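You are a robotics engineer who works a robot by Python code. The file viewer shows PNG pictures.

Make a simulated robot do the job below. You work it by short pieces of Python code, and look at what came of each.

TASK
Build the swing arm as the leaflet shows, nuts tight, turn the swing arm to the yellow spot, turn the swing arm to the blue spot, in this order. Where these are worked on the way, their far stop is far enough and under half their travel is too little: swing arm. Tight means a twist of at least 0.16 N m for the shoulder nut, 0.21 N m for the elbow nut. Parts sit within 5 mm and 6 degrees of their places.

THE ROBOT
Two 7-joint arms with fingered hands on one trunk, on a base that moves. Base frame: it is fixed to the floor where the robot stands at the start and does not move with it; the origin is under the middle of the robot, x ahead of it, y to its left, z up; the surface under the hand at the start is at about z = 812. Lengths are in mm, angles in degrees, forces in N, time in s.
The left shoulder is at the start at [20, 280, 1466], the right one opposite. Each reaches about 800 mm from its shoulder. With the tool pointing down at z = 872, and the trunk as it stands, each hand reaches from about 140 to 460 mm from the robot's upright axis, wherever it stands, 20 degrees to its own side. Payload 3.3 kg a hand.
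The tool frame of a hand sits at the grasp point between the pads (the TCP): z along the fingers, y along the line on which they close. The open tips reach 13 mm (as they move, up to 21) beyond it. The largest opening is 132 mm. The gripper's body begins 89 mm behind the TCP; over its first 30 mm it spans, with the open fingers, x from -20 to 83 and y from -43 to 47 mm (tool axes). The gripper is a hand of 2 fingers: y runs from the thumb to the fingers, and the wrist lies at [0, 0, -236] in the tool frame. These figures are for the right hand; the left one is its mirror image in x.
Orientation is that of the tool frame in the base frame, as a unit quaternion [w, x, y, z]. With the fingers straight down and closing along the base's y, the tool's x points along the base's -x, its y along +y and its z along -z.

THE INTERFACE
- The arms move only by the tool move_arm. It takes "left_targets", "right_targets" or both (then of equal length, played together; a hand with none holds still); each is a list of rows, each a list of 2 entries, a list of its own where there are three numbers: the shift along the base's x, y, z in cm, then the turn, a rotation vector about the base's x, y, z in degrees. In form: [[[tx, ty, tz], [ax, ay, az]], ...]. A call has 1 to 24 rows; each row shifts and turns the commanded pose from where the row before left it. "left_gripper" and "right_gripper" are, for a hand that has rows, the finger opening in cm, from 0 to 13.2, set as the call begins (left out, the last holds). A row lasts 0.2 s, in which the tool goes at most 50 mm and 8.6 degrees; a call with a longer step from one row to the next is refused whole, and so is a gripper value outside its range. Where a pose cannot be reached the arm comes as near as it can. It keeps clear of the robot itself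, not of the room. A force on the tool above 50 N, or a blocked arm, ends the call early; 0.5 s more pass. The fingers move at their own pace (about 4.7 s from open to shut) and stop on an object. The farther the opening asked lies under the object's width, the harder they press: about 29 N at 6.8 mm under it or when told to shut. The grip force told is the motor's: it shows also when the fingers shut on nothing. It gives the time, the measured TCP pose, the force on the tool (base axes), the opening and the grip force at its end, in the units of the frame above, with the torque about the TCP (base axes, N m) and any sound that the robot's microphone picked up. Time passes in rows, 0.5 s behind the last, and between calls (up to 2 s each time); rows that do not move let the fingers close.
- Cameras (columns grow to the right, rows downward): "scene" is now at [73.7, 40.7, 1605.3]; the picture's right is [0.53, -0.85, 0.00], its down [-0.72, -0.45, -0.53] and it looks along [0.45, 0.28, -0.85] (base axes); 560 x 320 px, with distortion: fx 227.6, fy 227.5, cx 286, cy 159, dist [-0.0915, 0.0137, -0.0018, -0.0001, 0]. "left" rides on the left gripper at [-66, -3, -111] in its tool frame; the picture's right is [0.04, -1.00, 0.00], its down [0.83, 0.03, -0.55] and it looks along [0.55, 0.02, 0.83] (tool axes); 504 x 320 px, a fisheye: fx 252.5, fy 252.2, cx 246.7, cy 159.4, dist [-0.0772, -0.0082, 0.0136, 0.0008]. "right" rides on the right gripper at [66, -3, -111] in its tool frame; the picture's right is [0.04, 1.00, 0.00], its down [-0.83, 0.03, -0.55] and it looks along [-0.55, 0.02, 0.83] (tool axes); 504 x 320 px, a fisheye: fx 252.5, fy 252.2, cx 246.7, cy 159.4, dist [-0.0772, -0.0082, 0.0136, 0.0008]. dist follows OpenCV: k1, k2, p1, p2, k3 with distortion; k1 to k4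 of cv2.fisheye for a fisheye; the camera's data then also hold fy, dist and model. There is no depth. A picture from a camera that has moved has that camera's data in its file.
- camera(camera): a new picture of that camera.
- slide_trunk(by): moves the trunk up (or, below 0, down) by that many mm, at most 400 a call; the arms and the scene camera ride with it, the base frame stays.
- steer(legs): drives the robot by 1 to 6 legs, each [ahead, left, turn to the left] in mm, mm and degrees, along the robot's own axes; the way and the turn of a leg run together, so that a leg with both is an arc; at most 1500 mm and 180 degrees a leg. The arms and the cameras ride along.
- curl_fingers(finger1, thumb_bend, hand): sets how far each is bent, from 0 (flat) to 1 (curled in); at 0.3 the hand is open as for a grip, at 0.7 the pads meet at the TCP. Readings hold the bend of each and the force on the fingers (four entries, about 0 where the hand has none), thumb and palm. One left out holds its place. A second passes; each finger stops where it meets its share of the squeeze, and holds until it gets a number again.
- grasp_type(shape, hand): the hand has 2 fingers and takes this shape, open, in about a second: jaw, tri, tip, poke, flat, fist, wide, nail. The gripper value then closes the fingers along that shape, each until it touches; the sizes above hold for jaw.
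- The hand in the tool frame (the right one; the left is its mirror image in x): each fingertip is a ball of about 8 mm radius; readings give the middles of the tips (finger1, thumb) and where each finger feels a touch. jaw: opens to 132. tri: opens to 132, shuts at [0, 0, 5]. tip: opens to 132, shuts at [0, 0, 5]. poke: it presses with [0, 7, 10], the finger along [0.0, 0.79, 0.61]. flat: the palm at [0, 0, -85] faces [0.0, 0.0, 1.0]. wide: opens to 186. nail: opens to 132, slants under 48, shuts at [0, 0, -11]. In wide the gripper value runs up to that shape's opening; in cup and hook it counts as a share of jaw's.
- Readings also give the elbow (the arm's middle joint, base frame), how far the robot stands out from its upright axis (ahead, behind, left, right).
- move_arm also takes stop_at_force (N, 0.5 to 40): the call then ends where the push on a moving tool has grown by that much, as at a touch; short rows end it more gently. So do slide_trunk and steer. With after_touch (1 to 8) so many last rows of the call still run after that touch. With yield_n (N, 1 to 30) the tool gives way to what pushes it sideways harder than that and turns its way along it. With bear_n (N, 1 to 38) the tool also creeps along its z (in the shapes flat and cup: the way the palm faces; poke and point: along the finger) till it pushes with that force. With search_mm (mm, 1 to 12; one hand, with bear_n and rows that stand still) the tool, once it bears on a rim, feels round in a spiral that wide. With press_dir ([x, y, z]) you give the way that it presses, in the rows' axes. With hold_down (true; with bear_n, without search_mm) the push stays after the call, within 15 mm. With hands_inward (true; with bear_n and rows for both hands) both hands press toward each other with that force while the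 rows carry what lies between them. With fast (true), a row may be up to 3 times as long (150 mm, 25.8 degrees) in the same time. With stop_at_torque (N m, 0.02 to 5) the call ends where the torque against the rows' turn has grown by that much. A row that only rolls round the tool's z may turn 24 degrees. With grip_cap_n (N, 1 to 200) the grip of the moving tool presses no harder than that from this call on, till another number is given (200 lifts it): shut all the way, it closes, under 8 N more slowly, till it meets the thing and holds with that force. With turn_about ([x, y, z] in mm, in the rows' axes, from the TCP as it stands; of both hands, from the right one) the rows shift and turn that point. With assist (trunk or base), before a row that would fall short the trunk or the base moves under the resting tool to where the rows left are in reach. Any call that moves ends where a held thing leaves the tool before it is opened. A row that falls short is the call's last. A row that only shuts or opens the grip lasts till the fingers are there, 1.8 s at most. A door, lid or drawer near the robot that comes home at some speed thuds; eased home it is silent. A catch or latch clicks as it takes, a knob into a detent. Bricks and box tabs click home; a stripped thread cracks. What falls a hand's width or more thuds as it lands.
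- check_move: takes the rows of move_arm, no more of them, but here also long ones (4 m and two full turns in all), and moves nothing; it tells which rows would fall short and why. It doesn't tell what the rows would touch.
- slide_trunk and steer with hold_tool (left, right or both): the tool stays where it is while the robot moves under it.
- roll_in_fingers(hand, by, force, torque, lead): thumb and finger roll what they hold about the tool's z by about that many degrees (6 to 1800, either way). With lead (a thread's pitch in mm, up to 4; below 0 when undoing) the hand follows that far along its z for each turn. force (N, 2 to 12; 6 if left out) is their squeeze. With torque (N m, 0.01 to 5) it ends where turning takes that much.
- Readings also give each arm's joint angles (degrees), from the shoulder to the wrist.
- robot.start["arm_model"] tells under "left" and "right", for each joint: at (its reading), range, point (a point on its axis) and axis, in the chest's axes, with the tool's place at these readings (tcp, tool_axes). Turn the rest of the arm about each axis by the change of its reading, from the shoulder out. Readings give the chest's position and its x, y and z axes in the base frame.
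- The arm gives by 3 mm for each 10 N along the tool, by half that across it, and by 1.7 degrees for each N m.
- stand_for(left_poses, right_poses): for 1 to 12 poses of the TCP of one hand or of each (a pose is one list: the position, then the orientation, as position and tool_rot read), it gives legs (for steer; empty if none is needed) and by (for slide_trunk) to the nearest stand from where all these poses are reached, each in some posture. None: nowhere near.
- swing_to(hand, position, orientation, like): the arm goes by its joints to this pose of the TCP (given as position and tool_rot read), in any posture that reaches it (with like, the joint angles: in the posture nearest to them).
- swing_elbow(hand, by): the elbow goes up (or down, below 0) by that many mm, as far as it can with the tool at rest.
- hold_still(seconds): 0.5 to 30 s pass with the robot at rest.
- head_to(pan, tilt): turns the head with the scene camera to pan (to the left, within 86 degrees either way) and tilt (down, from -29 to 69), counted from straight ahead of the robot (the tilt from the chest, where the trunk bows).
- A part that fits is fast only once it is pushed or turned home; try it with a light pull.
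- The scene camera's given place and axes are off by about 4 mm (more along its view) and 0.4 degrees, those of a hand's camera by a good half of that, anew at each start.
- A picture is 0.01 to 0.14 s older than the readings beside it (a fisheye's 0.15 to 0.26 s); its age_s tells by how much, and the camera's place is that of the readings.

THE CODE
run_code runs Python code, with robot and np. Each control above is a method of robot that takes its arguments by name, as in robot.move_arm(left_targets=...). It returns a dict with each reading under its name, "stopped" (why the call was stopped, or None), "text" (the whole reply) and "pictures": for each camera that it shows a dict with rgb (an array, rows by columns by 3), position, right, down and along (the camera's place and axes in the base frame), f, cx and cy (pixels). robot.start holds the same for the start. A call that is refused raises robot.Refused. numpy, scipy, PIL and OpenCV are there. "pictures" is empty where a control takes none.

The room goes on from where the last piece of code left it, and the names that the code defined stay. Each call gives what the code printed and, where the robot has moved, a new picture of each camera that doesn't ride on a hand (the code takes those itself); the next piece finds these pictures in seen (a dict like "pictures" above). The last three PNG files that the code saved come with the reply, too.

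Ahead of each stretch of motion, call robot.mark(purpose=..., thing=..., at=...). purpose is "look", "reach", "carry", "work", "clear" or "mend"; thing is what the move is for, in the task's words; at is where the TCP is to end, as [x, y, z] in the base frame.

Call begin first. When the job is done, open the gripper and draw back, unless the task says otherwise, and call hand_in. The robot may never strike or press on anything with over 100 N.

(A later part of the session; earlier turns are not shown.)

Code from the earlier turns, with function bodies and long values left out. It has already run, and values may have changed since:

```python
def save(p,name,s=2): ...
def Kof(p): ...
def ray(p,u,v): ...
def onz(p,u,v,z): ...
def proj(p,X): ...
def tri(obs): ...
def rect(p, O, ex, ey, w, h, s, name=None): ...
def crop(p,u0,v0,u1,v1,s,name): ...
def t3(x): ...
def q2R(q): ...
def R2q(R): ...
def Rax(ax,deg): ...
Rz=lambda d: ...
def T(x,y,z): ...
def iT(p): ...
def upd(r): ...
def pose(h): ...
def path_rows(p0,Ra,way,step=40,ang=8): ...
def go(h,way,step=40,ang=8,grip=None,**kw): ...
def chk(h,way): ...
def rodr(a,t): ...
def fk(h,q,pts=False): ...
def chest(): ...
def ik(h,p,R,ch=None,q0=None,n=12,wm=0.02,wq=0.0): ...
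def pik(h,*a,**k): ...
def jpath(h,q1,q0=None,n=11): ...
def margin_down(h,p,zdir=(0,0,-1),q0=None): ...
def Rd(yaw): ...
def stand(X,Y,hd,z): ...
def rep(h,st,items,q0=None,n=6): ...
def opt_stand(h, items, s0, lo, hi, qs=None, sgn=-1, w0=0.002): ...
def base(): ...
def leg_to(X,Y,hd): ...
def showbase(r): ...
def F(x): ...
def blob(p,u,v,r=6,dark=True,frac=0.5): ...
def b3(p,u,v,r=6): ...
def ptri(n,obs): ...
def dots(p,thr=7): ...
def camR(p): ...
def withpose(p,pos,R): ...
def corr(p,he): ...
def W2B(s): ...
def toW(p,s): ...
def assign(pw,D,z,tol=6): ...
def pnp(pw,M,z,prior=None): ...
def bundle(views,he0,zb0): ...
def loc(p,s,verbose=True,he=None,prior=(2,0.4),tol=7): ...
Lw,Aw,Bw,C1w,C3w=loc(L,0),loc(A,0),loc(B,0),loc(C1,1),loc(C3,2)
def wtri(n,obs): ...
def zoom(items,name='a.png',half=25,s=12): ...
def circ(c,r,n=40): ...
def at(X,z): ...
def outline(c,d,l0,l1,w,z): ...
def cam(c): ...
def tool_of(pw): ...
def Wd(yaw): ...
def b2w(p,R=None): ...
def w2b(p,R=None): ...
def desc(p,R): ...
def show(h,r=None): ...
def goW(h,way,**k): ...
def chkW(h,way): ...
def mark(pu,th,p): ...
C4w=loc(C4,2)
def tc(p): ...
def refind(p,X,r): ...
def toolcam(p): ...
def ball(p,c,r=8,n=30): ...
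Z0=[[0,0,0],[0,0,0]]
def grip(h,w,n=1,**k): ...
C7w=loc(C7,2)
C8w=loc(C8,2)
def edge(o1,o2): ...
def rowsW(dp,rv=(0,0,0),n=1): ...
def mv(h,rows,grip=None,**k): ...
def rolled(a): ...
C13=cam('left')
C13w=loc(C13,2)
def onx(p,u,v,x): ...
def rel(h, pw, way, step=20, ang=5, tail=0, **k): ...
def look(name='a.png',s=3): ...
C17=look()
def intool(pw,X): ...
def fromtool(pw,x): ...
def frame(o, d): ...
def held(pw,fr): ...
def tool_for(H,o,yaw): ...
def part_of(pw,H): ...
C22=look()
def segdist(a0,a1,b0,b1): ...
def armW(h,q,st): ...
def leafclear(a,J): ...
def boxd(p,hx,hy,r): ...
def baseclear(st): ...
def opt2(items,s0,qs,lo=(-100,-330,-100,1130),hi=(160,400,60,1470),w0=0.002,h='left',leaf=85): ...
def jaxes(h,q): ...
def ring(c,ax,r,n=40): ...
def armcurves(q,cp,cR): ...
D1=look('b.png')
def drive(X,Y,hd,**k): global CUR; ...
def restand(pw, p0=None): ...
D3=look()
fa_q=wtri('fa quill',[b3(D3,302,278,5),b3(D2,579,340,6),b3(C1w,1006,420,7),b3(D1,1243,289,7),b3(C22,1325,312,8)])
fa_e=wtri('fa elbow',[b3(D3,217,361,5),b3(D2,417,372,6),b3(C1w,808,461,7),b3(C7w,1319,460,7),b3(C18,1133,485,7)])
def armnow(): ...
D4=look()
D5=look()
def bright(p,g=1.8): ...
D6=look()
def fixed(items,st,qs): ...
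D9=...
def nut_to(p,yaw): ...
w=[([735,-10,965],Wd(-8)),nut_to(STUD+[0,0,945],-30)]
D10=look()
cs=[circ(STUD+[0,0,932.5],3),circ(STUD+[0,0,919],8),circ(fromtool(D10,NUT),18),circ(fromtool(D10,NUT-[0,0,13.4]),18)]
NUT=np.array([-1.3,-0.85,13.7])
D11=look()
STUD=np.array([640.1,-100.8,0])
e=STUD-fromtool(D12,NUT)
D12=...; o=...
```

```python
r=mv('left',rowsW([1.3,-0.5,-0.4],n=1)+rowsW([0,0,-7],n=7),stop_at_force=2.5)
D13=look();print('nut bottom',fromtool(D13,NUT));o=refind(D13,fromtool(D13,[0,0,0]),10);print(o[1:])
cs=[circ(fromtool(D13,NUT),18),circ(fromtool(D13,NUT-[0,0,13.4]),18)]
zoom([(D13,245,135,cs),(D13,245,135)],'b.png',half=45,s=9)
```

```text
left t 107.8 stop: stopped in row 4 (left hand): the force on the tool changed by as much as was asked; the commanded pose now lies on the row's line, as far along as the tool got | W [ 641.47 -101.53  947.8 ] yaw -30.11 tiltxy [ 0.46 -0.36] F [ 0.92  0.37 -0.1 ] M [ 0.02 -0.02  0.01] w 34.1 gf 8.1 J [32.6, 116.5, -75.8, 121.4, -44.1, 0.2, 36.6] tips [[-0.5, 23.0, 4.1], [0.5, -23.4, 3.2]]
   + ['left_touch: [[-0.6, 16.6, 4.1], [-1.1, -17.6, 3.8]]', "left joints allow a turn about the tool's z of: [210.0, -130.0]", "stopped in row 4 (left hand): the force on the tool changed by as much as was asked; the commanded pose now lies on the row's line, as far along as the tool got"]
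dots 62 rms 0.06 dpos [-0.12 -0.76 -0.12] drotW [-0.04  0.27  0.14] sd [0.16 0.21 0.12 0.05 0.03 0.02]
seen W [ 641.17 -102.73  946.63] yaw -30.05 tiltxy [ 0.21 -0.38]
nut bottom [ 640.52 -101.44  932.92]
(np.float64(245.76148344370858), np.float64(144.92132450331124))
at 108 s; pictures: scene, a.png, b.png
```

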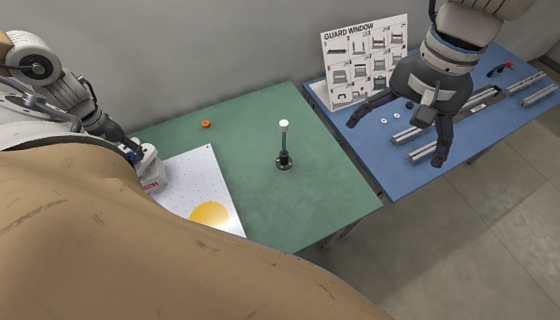

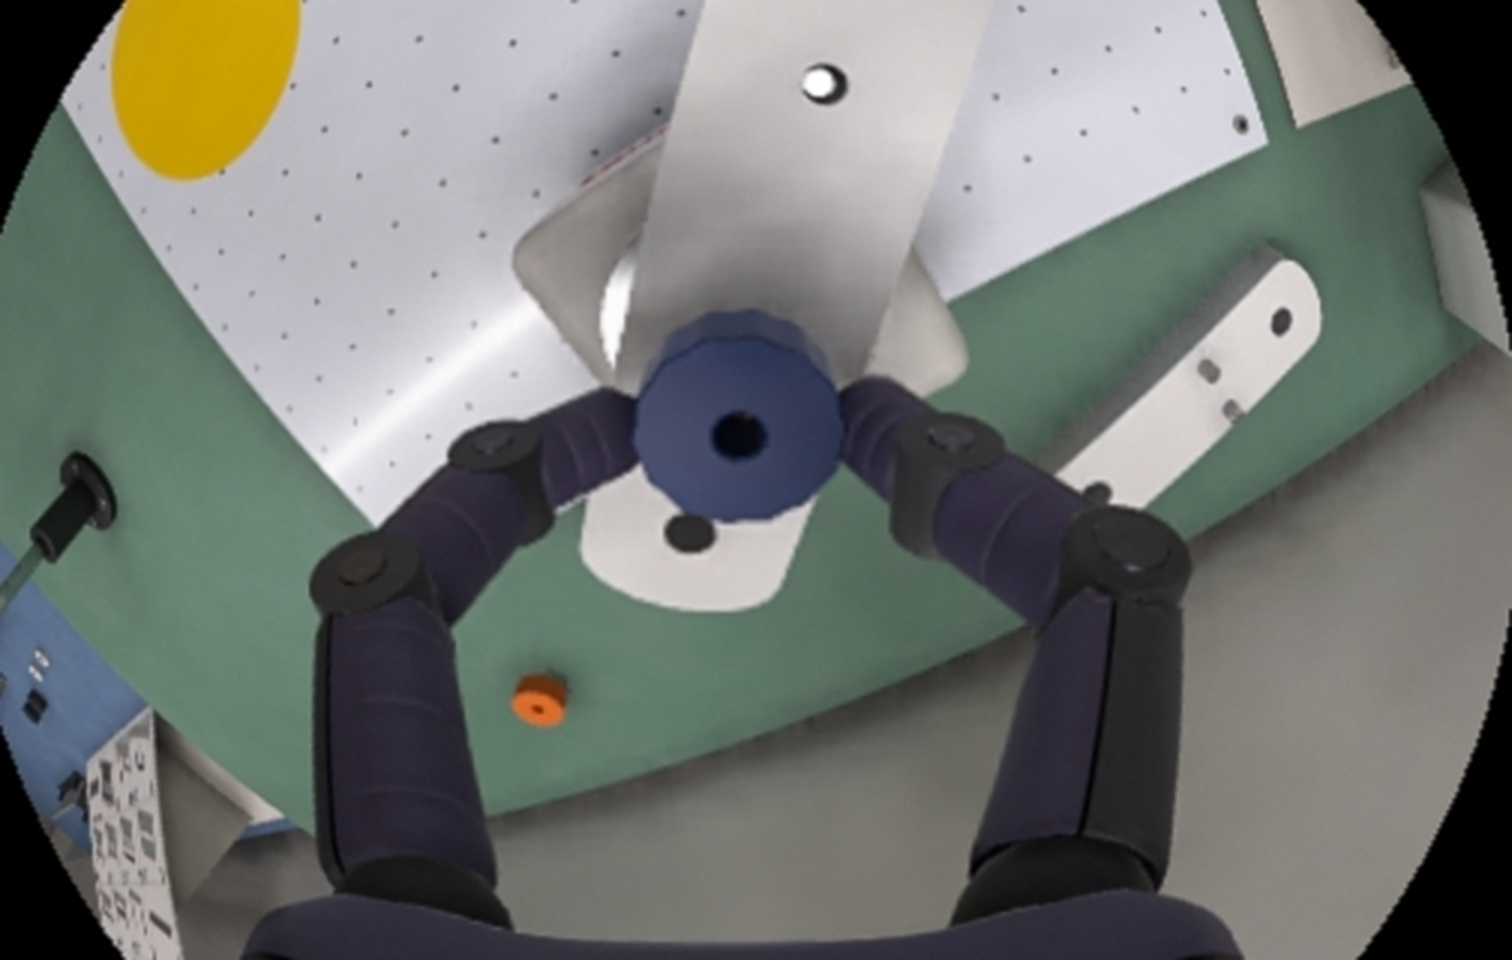

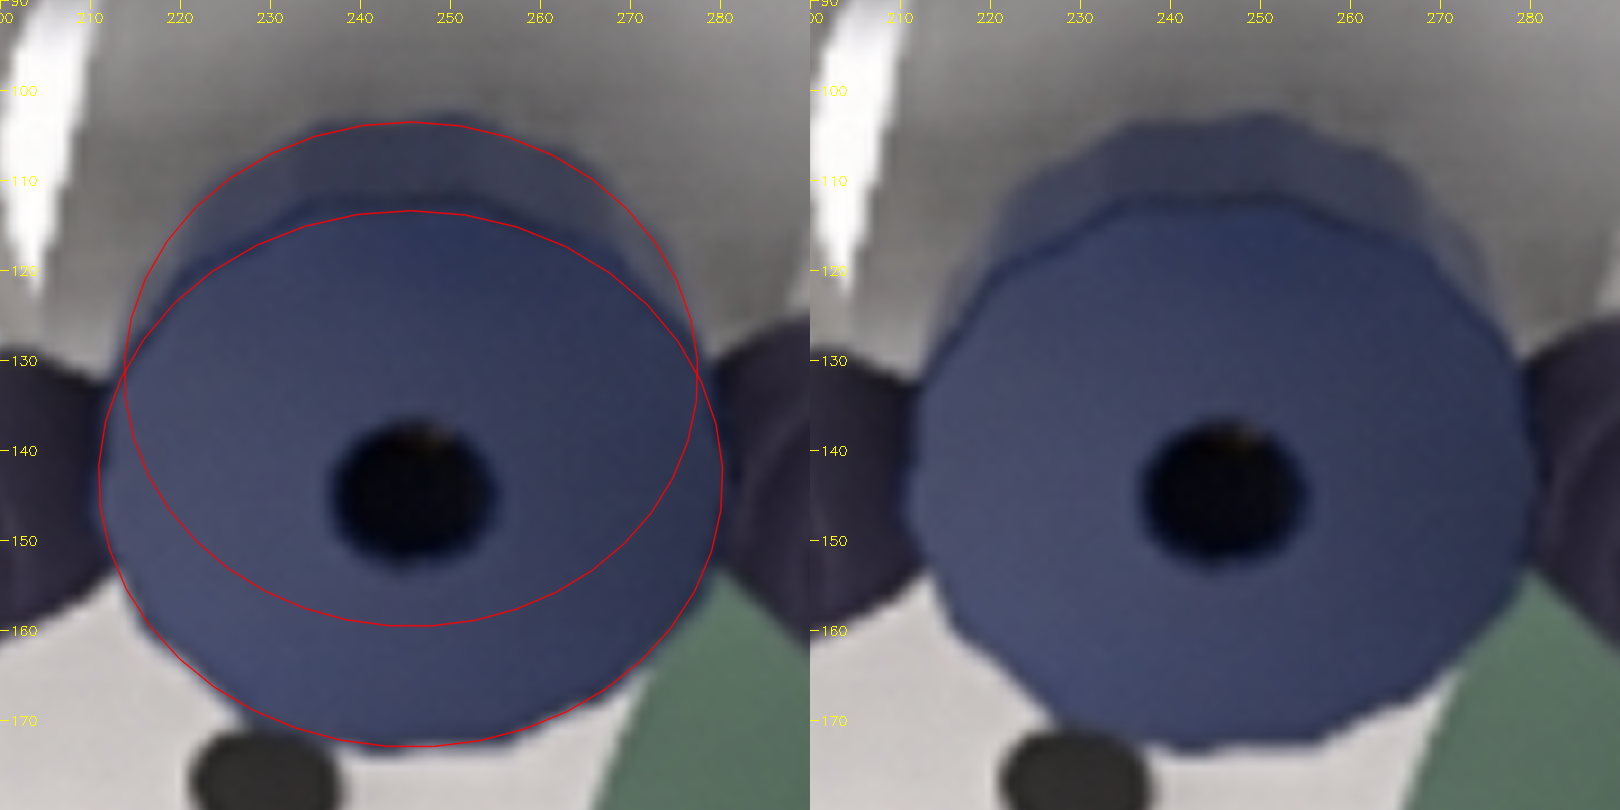

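```python
mark('work','shoulder nut',[640,-100.8,932.5])
r=mv('left',rowsW([-0.4,0.6,0],n=1)+[Z0]*4,bear_n=2.5)
D14=look();print('nut bottom',fromtool(D14,NUT));o=refind(D14,fromtool(D14,[0,0,0]),10);print(o[1:])
def nutview(pw,r=18,h=13.4,name='b.png'):
    cs=[circ(fromtool(pw,NUT),r),circ(fromtool(pw,NUT-[0,0,h]),r)]; zoom([(pw,245,135,cs),(pw,245,135)],name,half=45,s=8)
nutview(D14)
```

```text
left t 108.9 stop: None | W [ 640.66 -100.64  947.  ] yaw -30.11 tiltxy [ 0.41 -0.46] F [-0.46 -0.57  3.2 ] M [-0.04  0.02  0.  ] w 34.1 gf 8.2 J [32.6, 116.6, -76.2, 121.3, -43.8, 0.2, 36.3] tips [[-0.5, 23.0, 4.1], [0.5, -23.4, 3.2]]
   + ['left_mean force: [-0.25, -0.31, 2.21]', 'left_touch: [[-1.2, 17.7, 3.8], [-1.1, -17.5, 5.0]]', 'right_mean force: [-0.06, -0.08, 0.04]', "left joints allow a turn about the tool's z of: [210.0, -130.0]"]
dots 62 rms 0.08 dpos [-0.27 -0.36  0.08] drotW [-0.04 -0.01  0.03] sd [0.15 0.21 0.12 0.05 0.03 0.02]
seen W [ 640.68 -102.22  946.22] yaw -30.05 tiltxy [ 0.27 -0.42]
nut bottom [ 640.05 -100.94  932.51]
(np.float64(245.39322451132668), np.float64(144.30463323857808))
at 109 s; pictures: scene, a.png, b.png
```

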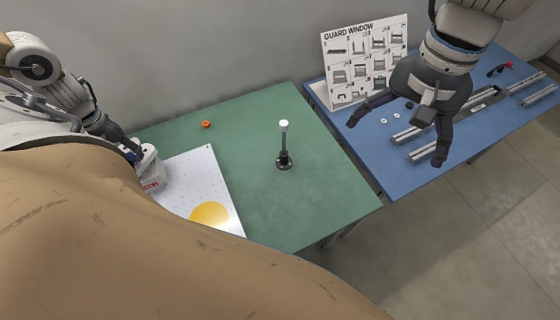

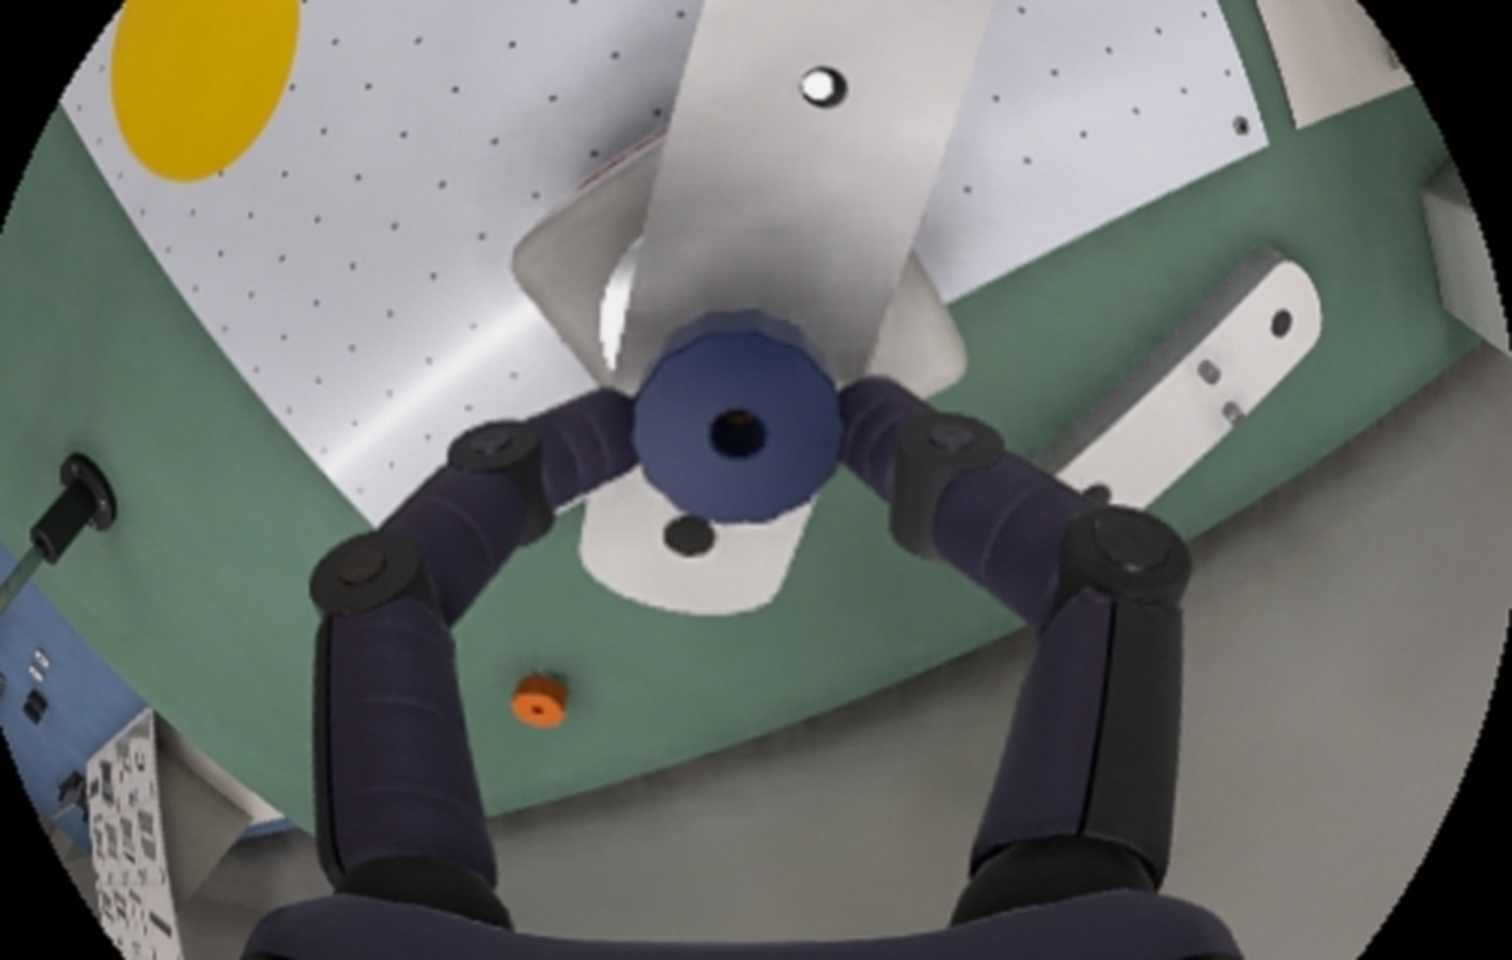

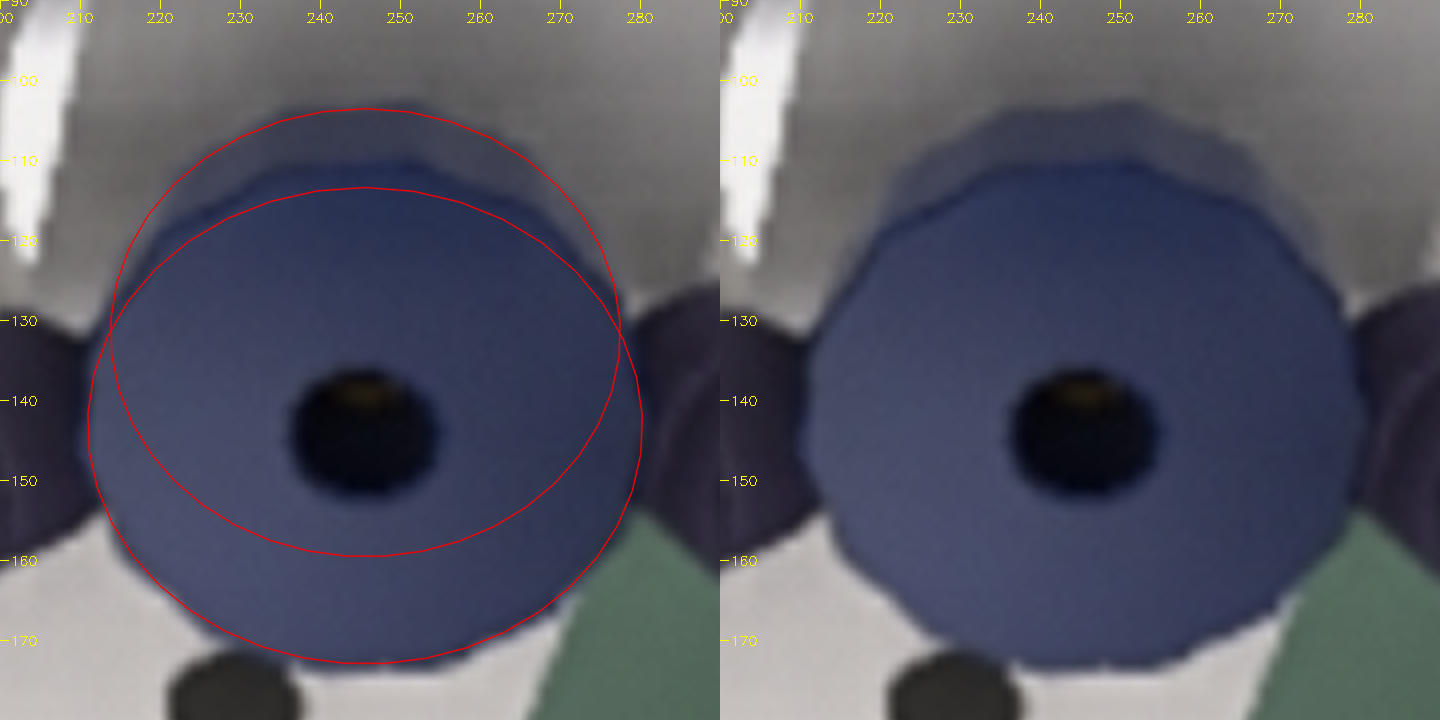

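```python
def turn_rows(p,c,deg,step=8,dz=0):
    n=int(np.ceil(abs(deg)/step)); rows=[]; v=np.array([p[0]-c[0],p[1]-c[1],0.])
    for i in range(n):
        v2=Rz(deg/n)@v; rows+=rowsW(v2-v+[0,0,dz/n],[0,0,deg/n]); v=v2
    return rows
p_,R_=tool_of(D14);sh=R_[:,0]*0.6;sh[2]=0
r=mv('left',rowsW(sh)+turn_rows(p_+sh,STUD,-64),bear_n=2.5,stop_at_torque=0.12)
D15=look();print('nut bottom',fromtool(D15,NUT));o=refind(D15,fromtool(D15,[0,0,0]),10);print(o[1:]);nutview(D15)
```

```text
left t 111.2 stop: None | W [ 639.32 -102.25  946.5 ] yaw -94.20 tiltxy [ 0.28 -0.23] F [ 1.83 -0.56  0.9 ] M [-0.01  0.    0.02] w 34.0 gf 8.2 J [26.2, 117.4, -73.4, 121.9, -39.8, 0.4, -26.6] tips [[0.2, 22.0, 3.0], [0.5, -23.4, 3.2]]
   + ['left_touch: [[-0.5, 17.1, 4.1], [-0.6, -18.1, 4.0]]', "left joints allow a turn about the tool's z of: [150.0, -200.0]"]
dots 80 rms 0.13 dpos [-1.57 -2.11  0.42] drotW [0.04 0.05 0.72] sd [0.19 0.26 0.13 0.04 0.04 0.02]
seen W [ 638.17 -103.14  946.48] yaw -93.67 tiltxy [ 0.26 -0.25]
nut bottom [ 639.16 -101.95  932.78]
(np.float64(245.58169285339898), np.float64(144.6018296176209))
at 111 s; pictures: scene, a.png, b.png
```

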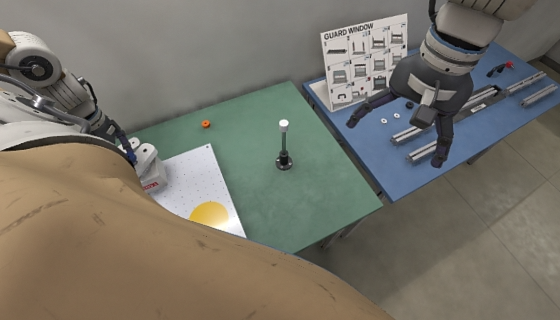

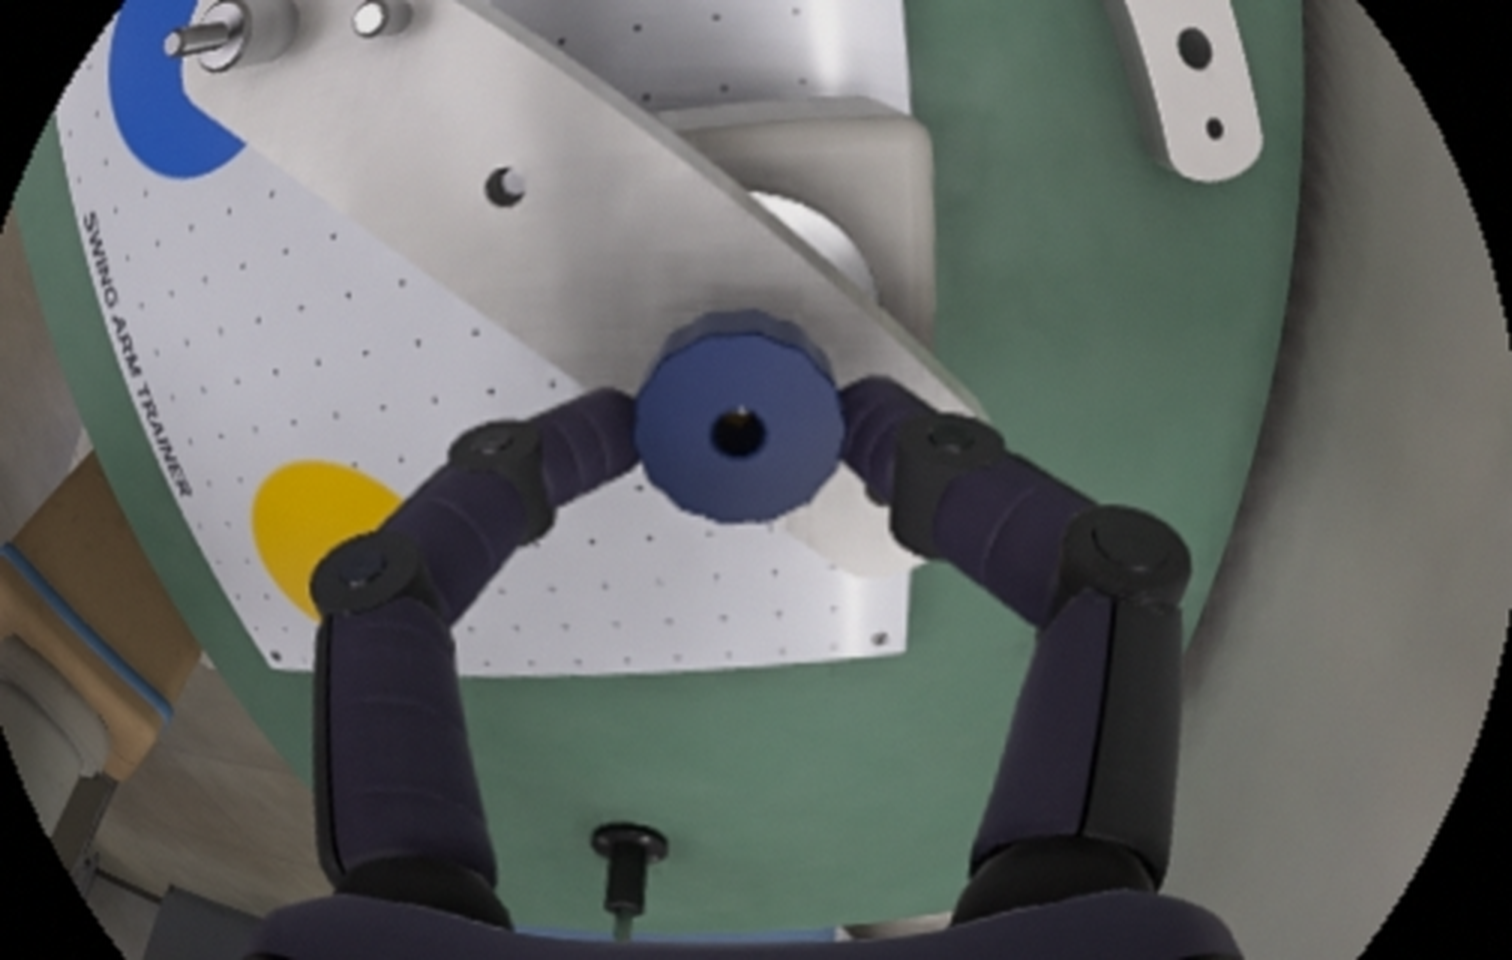

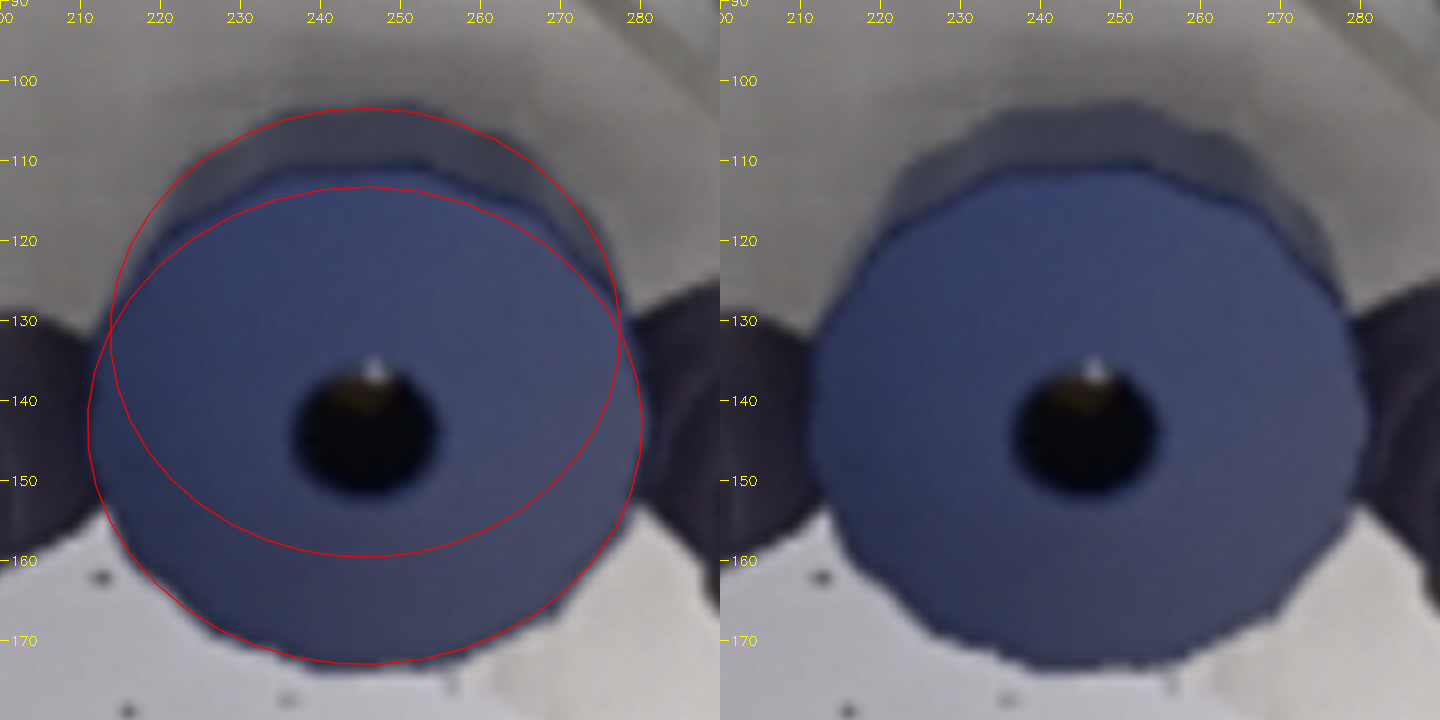

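```python
org=wtri('orange',[b3(C3w,870,745,4),b3(C7w,811,677,5),b3(C8w,966,756,4),b3(C4w,886,843,4),b3(C17,653,858,4),b3(D10,535,694,4),b3(C13,917,908,4),b3(D1,671,757,4)])
cs=[circ(org,14),circ(at(org,800),14)]
zoom([(p,*proj(p,org-[0,0,8])[0],c) for p in (C17,C7w) for c in (cs,[])],'a.png',half=18,s=12)
wtri('blue',[(D3,t3(813),t3(249)),(D4,t3(731),t3(331)),(D5,245.3,121.3),(D6,243,152.2)])
for zt in (814,818):
    b=onz(D3,t3(813),t3(249),zt);print(b)
b=onz(D3,t3(813),t3(249),818);b2=onz(D3,t3(813),t3(249),814)
zoom([(bright(C1w),440,154,[circ(b,17.5),circ(at(b,800),17.5)]),(bright(C1w),440,154,[circ(b2,17.5),circ(at(b2,804),17.5)]),(bright(C1w),440,154)],'b.png',half=14,s=16)
S7=cam('scene');R7=cam('right');save(R7,'c.png',2)
```

```text
orange [ 702.02 -280.36  883.46] [56.1, 14.4, 52.8, 60.1, 22.9, 42.9, 153.8, 45.8]
blue [834.5 423.5 828.9] [0.9, 1.2, 0.4, 0.7]
[838.47 424.99 814.  ]
[837.28 424.8  818.  ]
at 111 s; pictures: a.png, b.png, c.png
```

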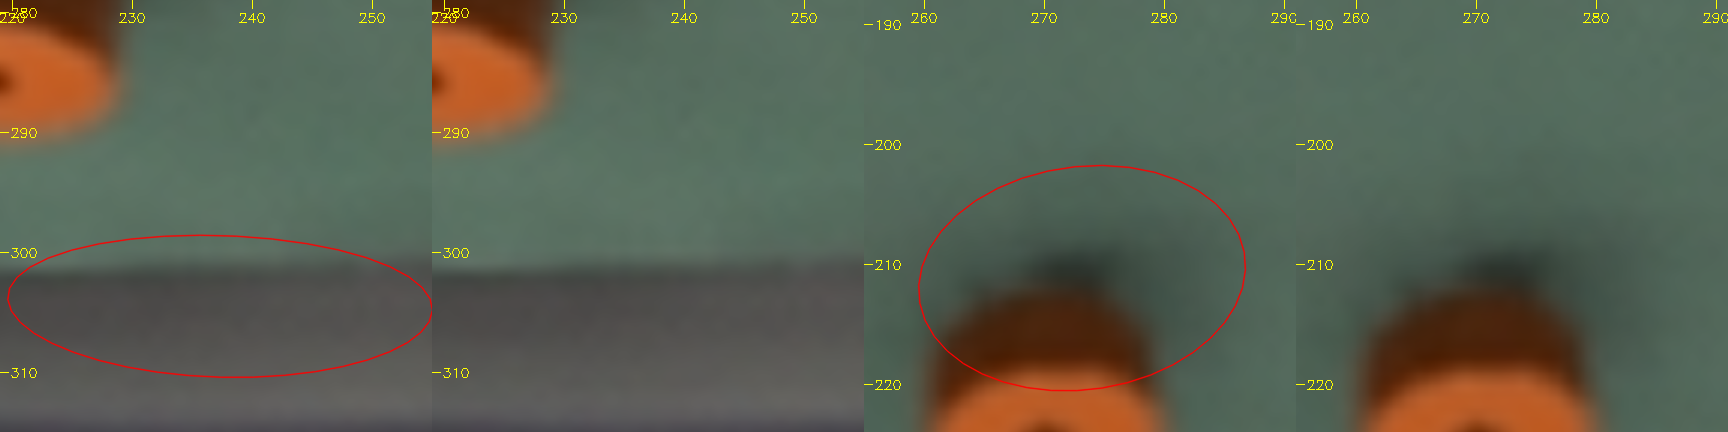

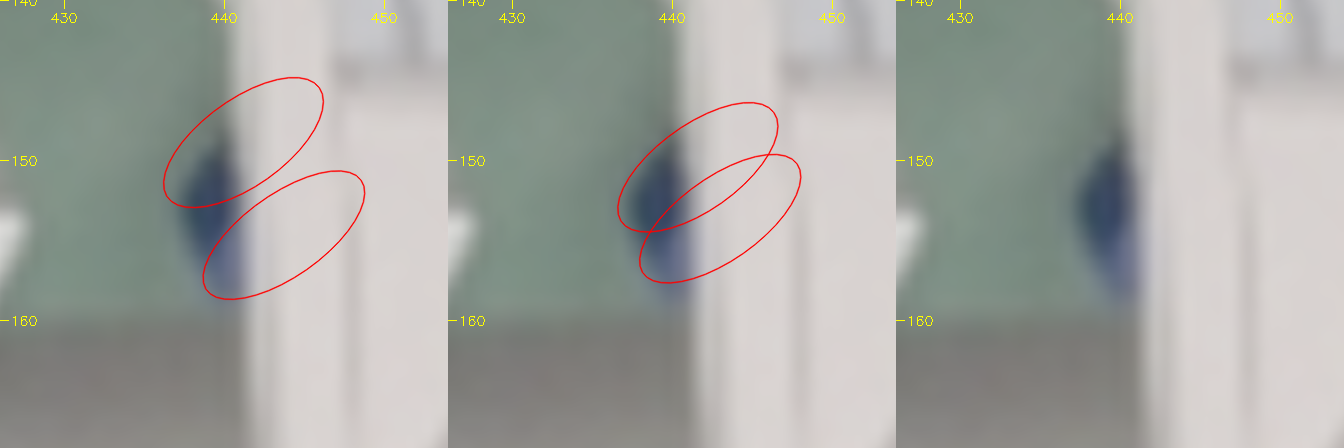

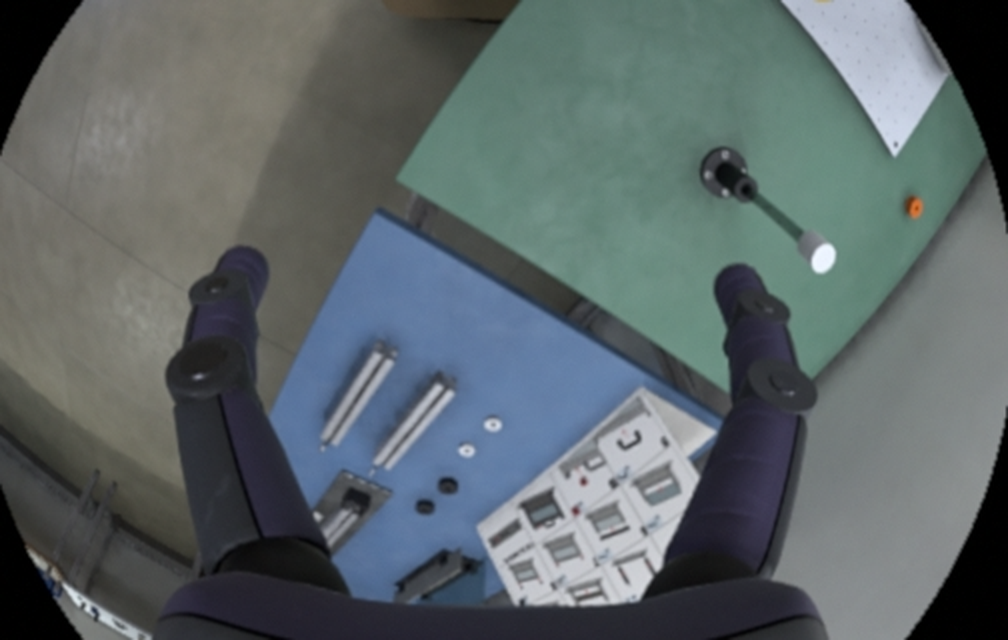

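```python
org=wtri('orange',[b3(C3w,870,745,4),b3(C7w,811,677,5),b3(C8w,966,756,4),b3(C4w,886,843,4),b3(C17,653,858,4),b3(D10,535,694,4),b3(C13w,917,908,4),b3(D1,671,757,4)])
cs=[circ(org,13.5),circ(at(org,800),13.5)]
zoom([(p,*proj(p,org-[0,0,8])[0],c) for p in (C17,C7w) for c in (cs,[])],'a.png',half=18,s=12)
pt=toolcam(D12)
for zt in (-2,-3,-4):
    print(zt,onz(pt,245.6,145.0,zt),np.linalg.norm(onz(pt,211,145,zt)-onz(pt,280.5,143,zt)))
c=onz(pt,245.6,145.0,-3.3);cs=[circ(c,17.5),circ(c+[0,0,14],17.5)]
zoom([(pt,245,135,cs)],'b.png',half=45,s=9)
```

```text
orange [ 789.78 -321.46  818.85] [0.4, 0.1, 0.3, 0.1, 0.1, 0.7, 0.3, 0.2]
-2 [-2.78 -0.94 -2.  ] 35.32395420039197
-3 [-3.37 -0.96 -3.  ] 35.00259645339169
-4 [-3.96 -0.99 -4.  ] 34.68123870639142
at 111 s; pictures: a.png, b.png
```

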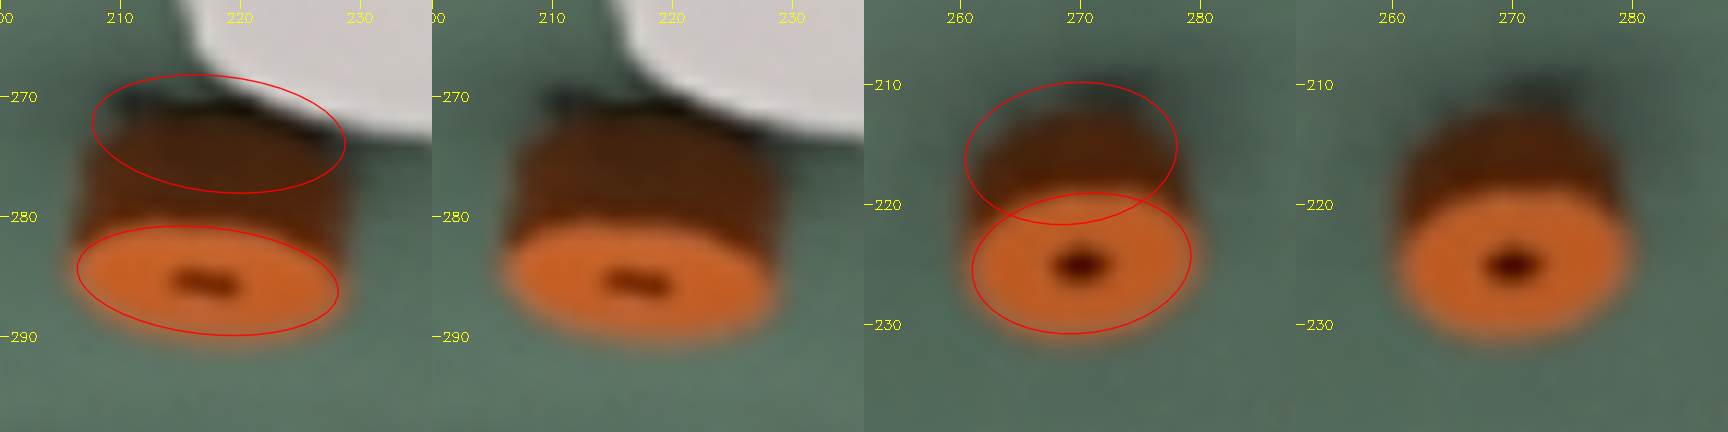

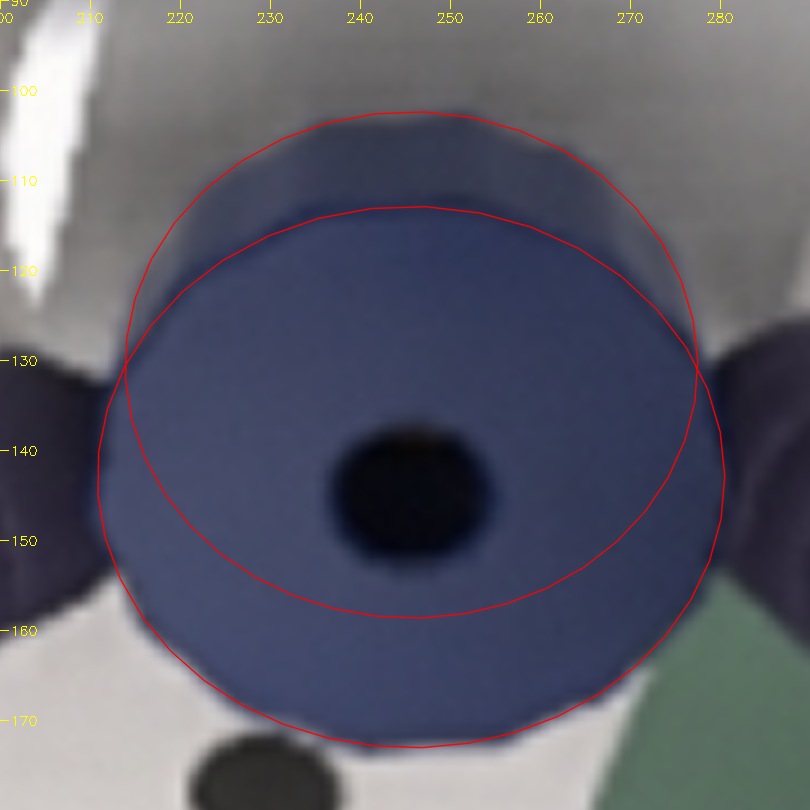

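```python
NUT=np.array([-3.9,-0.95,14.0])
def nutview(pw,r=17.3,name='b.png'):
    cs=[circ(fromtool(pw,NUT-[0,0,4.2]),r),circ(fromtool(pw,NUT-[0,0,18]),r)]; zoom([(pw,245,135,cs),(pw,245,135)],name,half=45,s=8)
e=STUD-fromtool(D15,NUT);print(e)
r=mv('left',rowsW([e[0],e[1],0],n=3)+[Z0]*4,bear_n=2.0)
D16=look();print('nut bottom',fromtool(D16,NUT));o=refind(D16,fromtool(D16,[0,0,0]),10);print(o[1:]);nutview(D16)
```

```text
[   0.67   -1.43 -932.47]
left t 113.0 stop: None | W [ 641.06 -102.77  944.4 ] yaw -93.95 tiltxy [ 0.12 -0.2 ] F [ 0.33 -0.25 -0.1 ] M [ 0.03 -0.01 -0.02] w 33.8 gf 7.8 J [26.0, 116.7, -73.1, 121.6, -40.1, 0.1, -26.3] tips [[-0.6, 23.5, 3.6], [0.5, -23.4, 3.2]]
   + ['left_mean force: [0.12, -0.21, -0.13]', 'left_touch: [[-0.4, 17.6, 3.7], [-0.2, -18.1, 3.2]]', 'right_mean force: [-0.12, 0.1, 0.18]', "left joints allow a turn about the tool's z of: [150.0, -200.0]"]
dots 78 rms 0.11 dpos [-0.61 -1.31  0.02] drotW [ 0.   -0.05  0.22] sd [0.19 0.27 0.13 0.04 0.04 0.02]
seen W [ 638.45 -105.1   944.64] yaw -94.02 tiltxy [ 0.19 -0.21]
nut bottom [ 639.71 -101.32  930.63]
(np.float64(245.62394234406418), np.float64(144.74680463477273))
at 113 s; pictures: scene, a.png, b.png
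```

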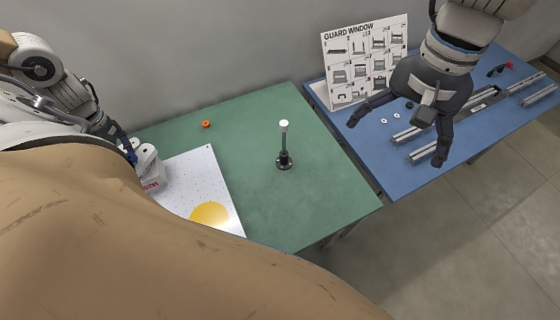

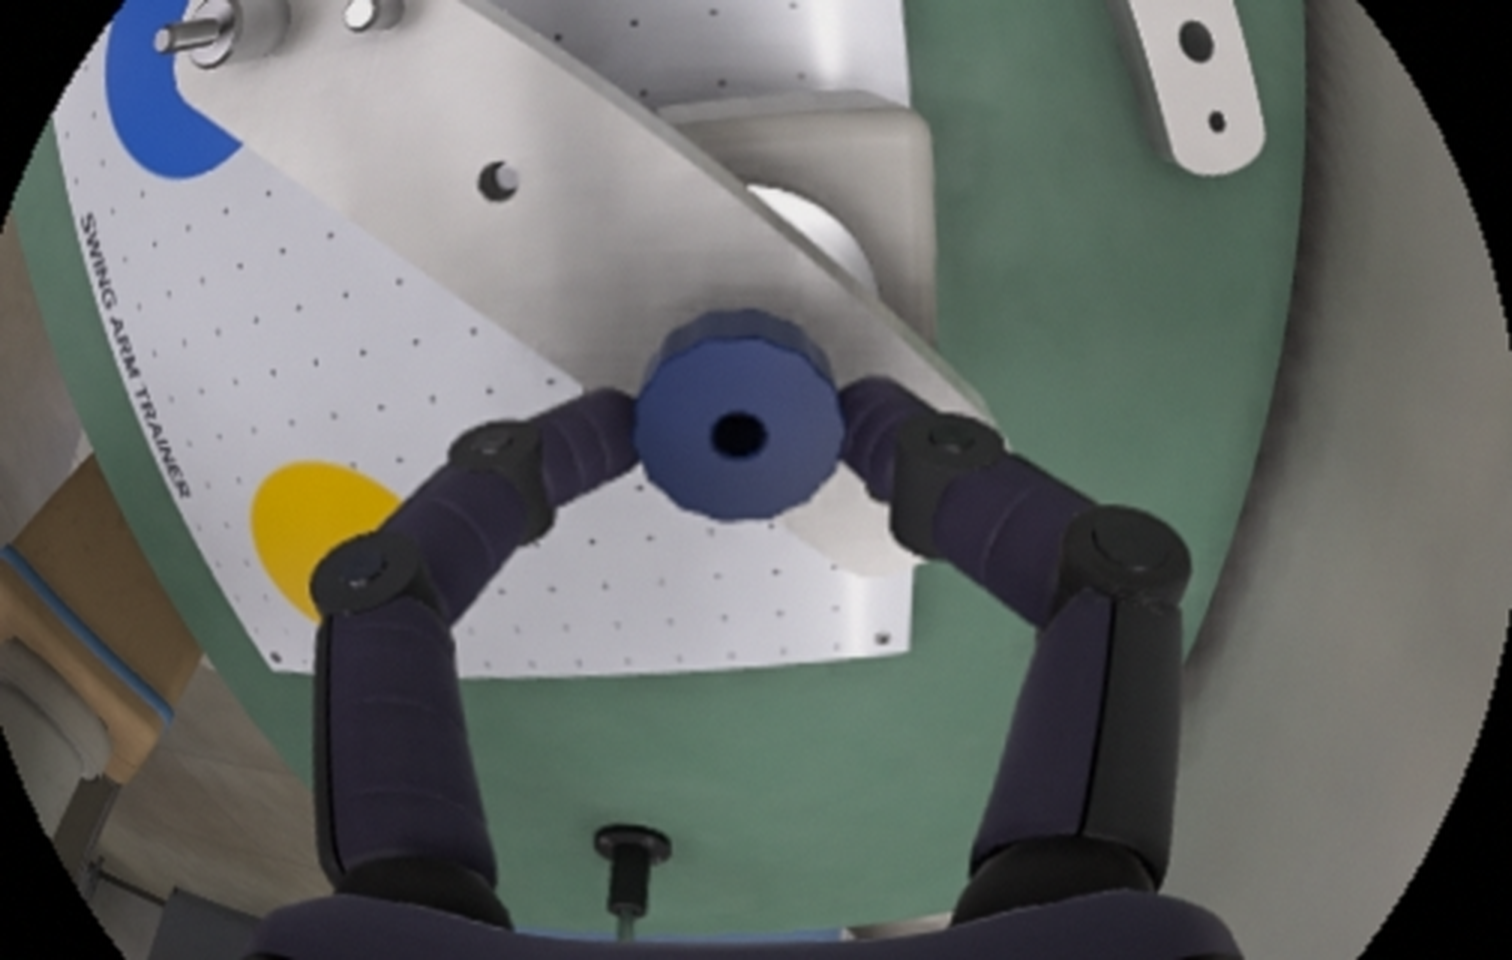

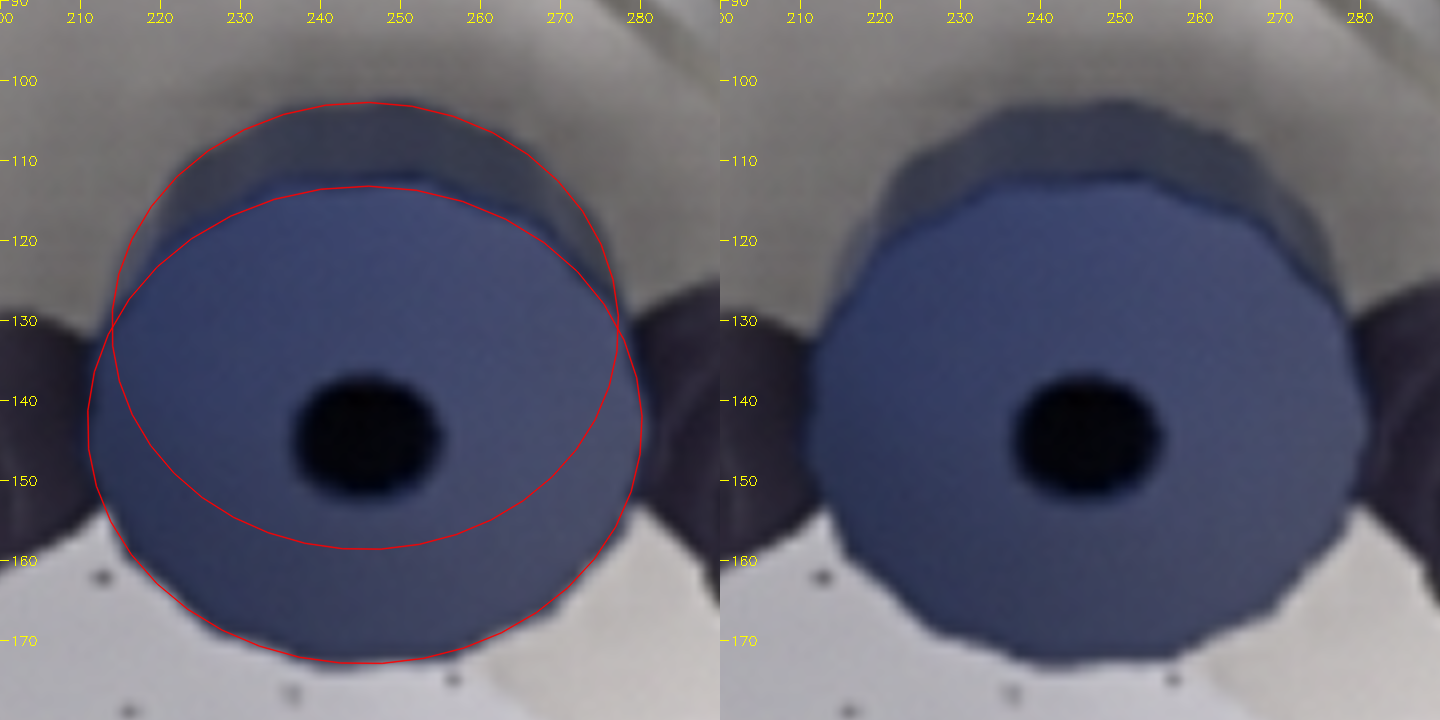

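```python
p_,R_=tool_of(D16);c_=fromtool(D16,NUT)
r=mv('left',rowsW([0.3,0.4,0])+[Z0]*2+turn_rows(p_,c_,-132,step=7),bear_n=2.5,stop_at_torque=0.12)
D17=look();print('nut bottom',fromtool(D17,NUT));o=refind(D17,fromtool(D17,[0,0,0]),10);print(o[1:]);nutview(D17)
```

```text
left t 117.8 stop: None | W [639.8  -94.73 937.3 ] yaw 133.81 tiltxy [-0.41  0.01] F [ 1.6 -3.4  1.7] M [-0.04 -0.    0.05] w 33.4 gf 8.1 J [11.6, 118.1, -69.2, 120.2, -29.3, 1.7, -157.8] tips [[-0.3, 20.9, 4.3], [-0.2, -24.0, 4.4]]
   + ['left_touch: [[-2.1, 16.2, 4.5], [-1.3, -19.6, 4.2]]', "left joints allow a turn about the tool's z of: [10.0, -330.0]"]
dots 81 rms 0.11 dpos [-1.3   2.31 -1.99] drotW [ 0.29 -0.09  2.  ] sd [0.12 0.19 0.09 0.03 0.02 0.02]
seen W [637.51 -96.05 936.  ] yaw 135.68 tiltxy [-0.41  0.3 ]
nut bottom [639.54 -99.38 921.97]
(np.float64(247.97179443786317), np.float64(144.7337535962092))
at 118 s; pictures: scene, a.png, b.png
```

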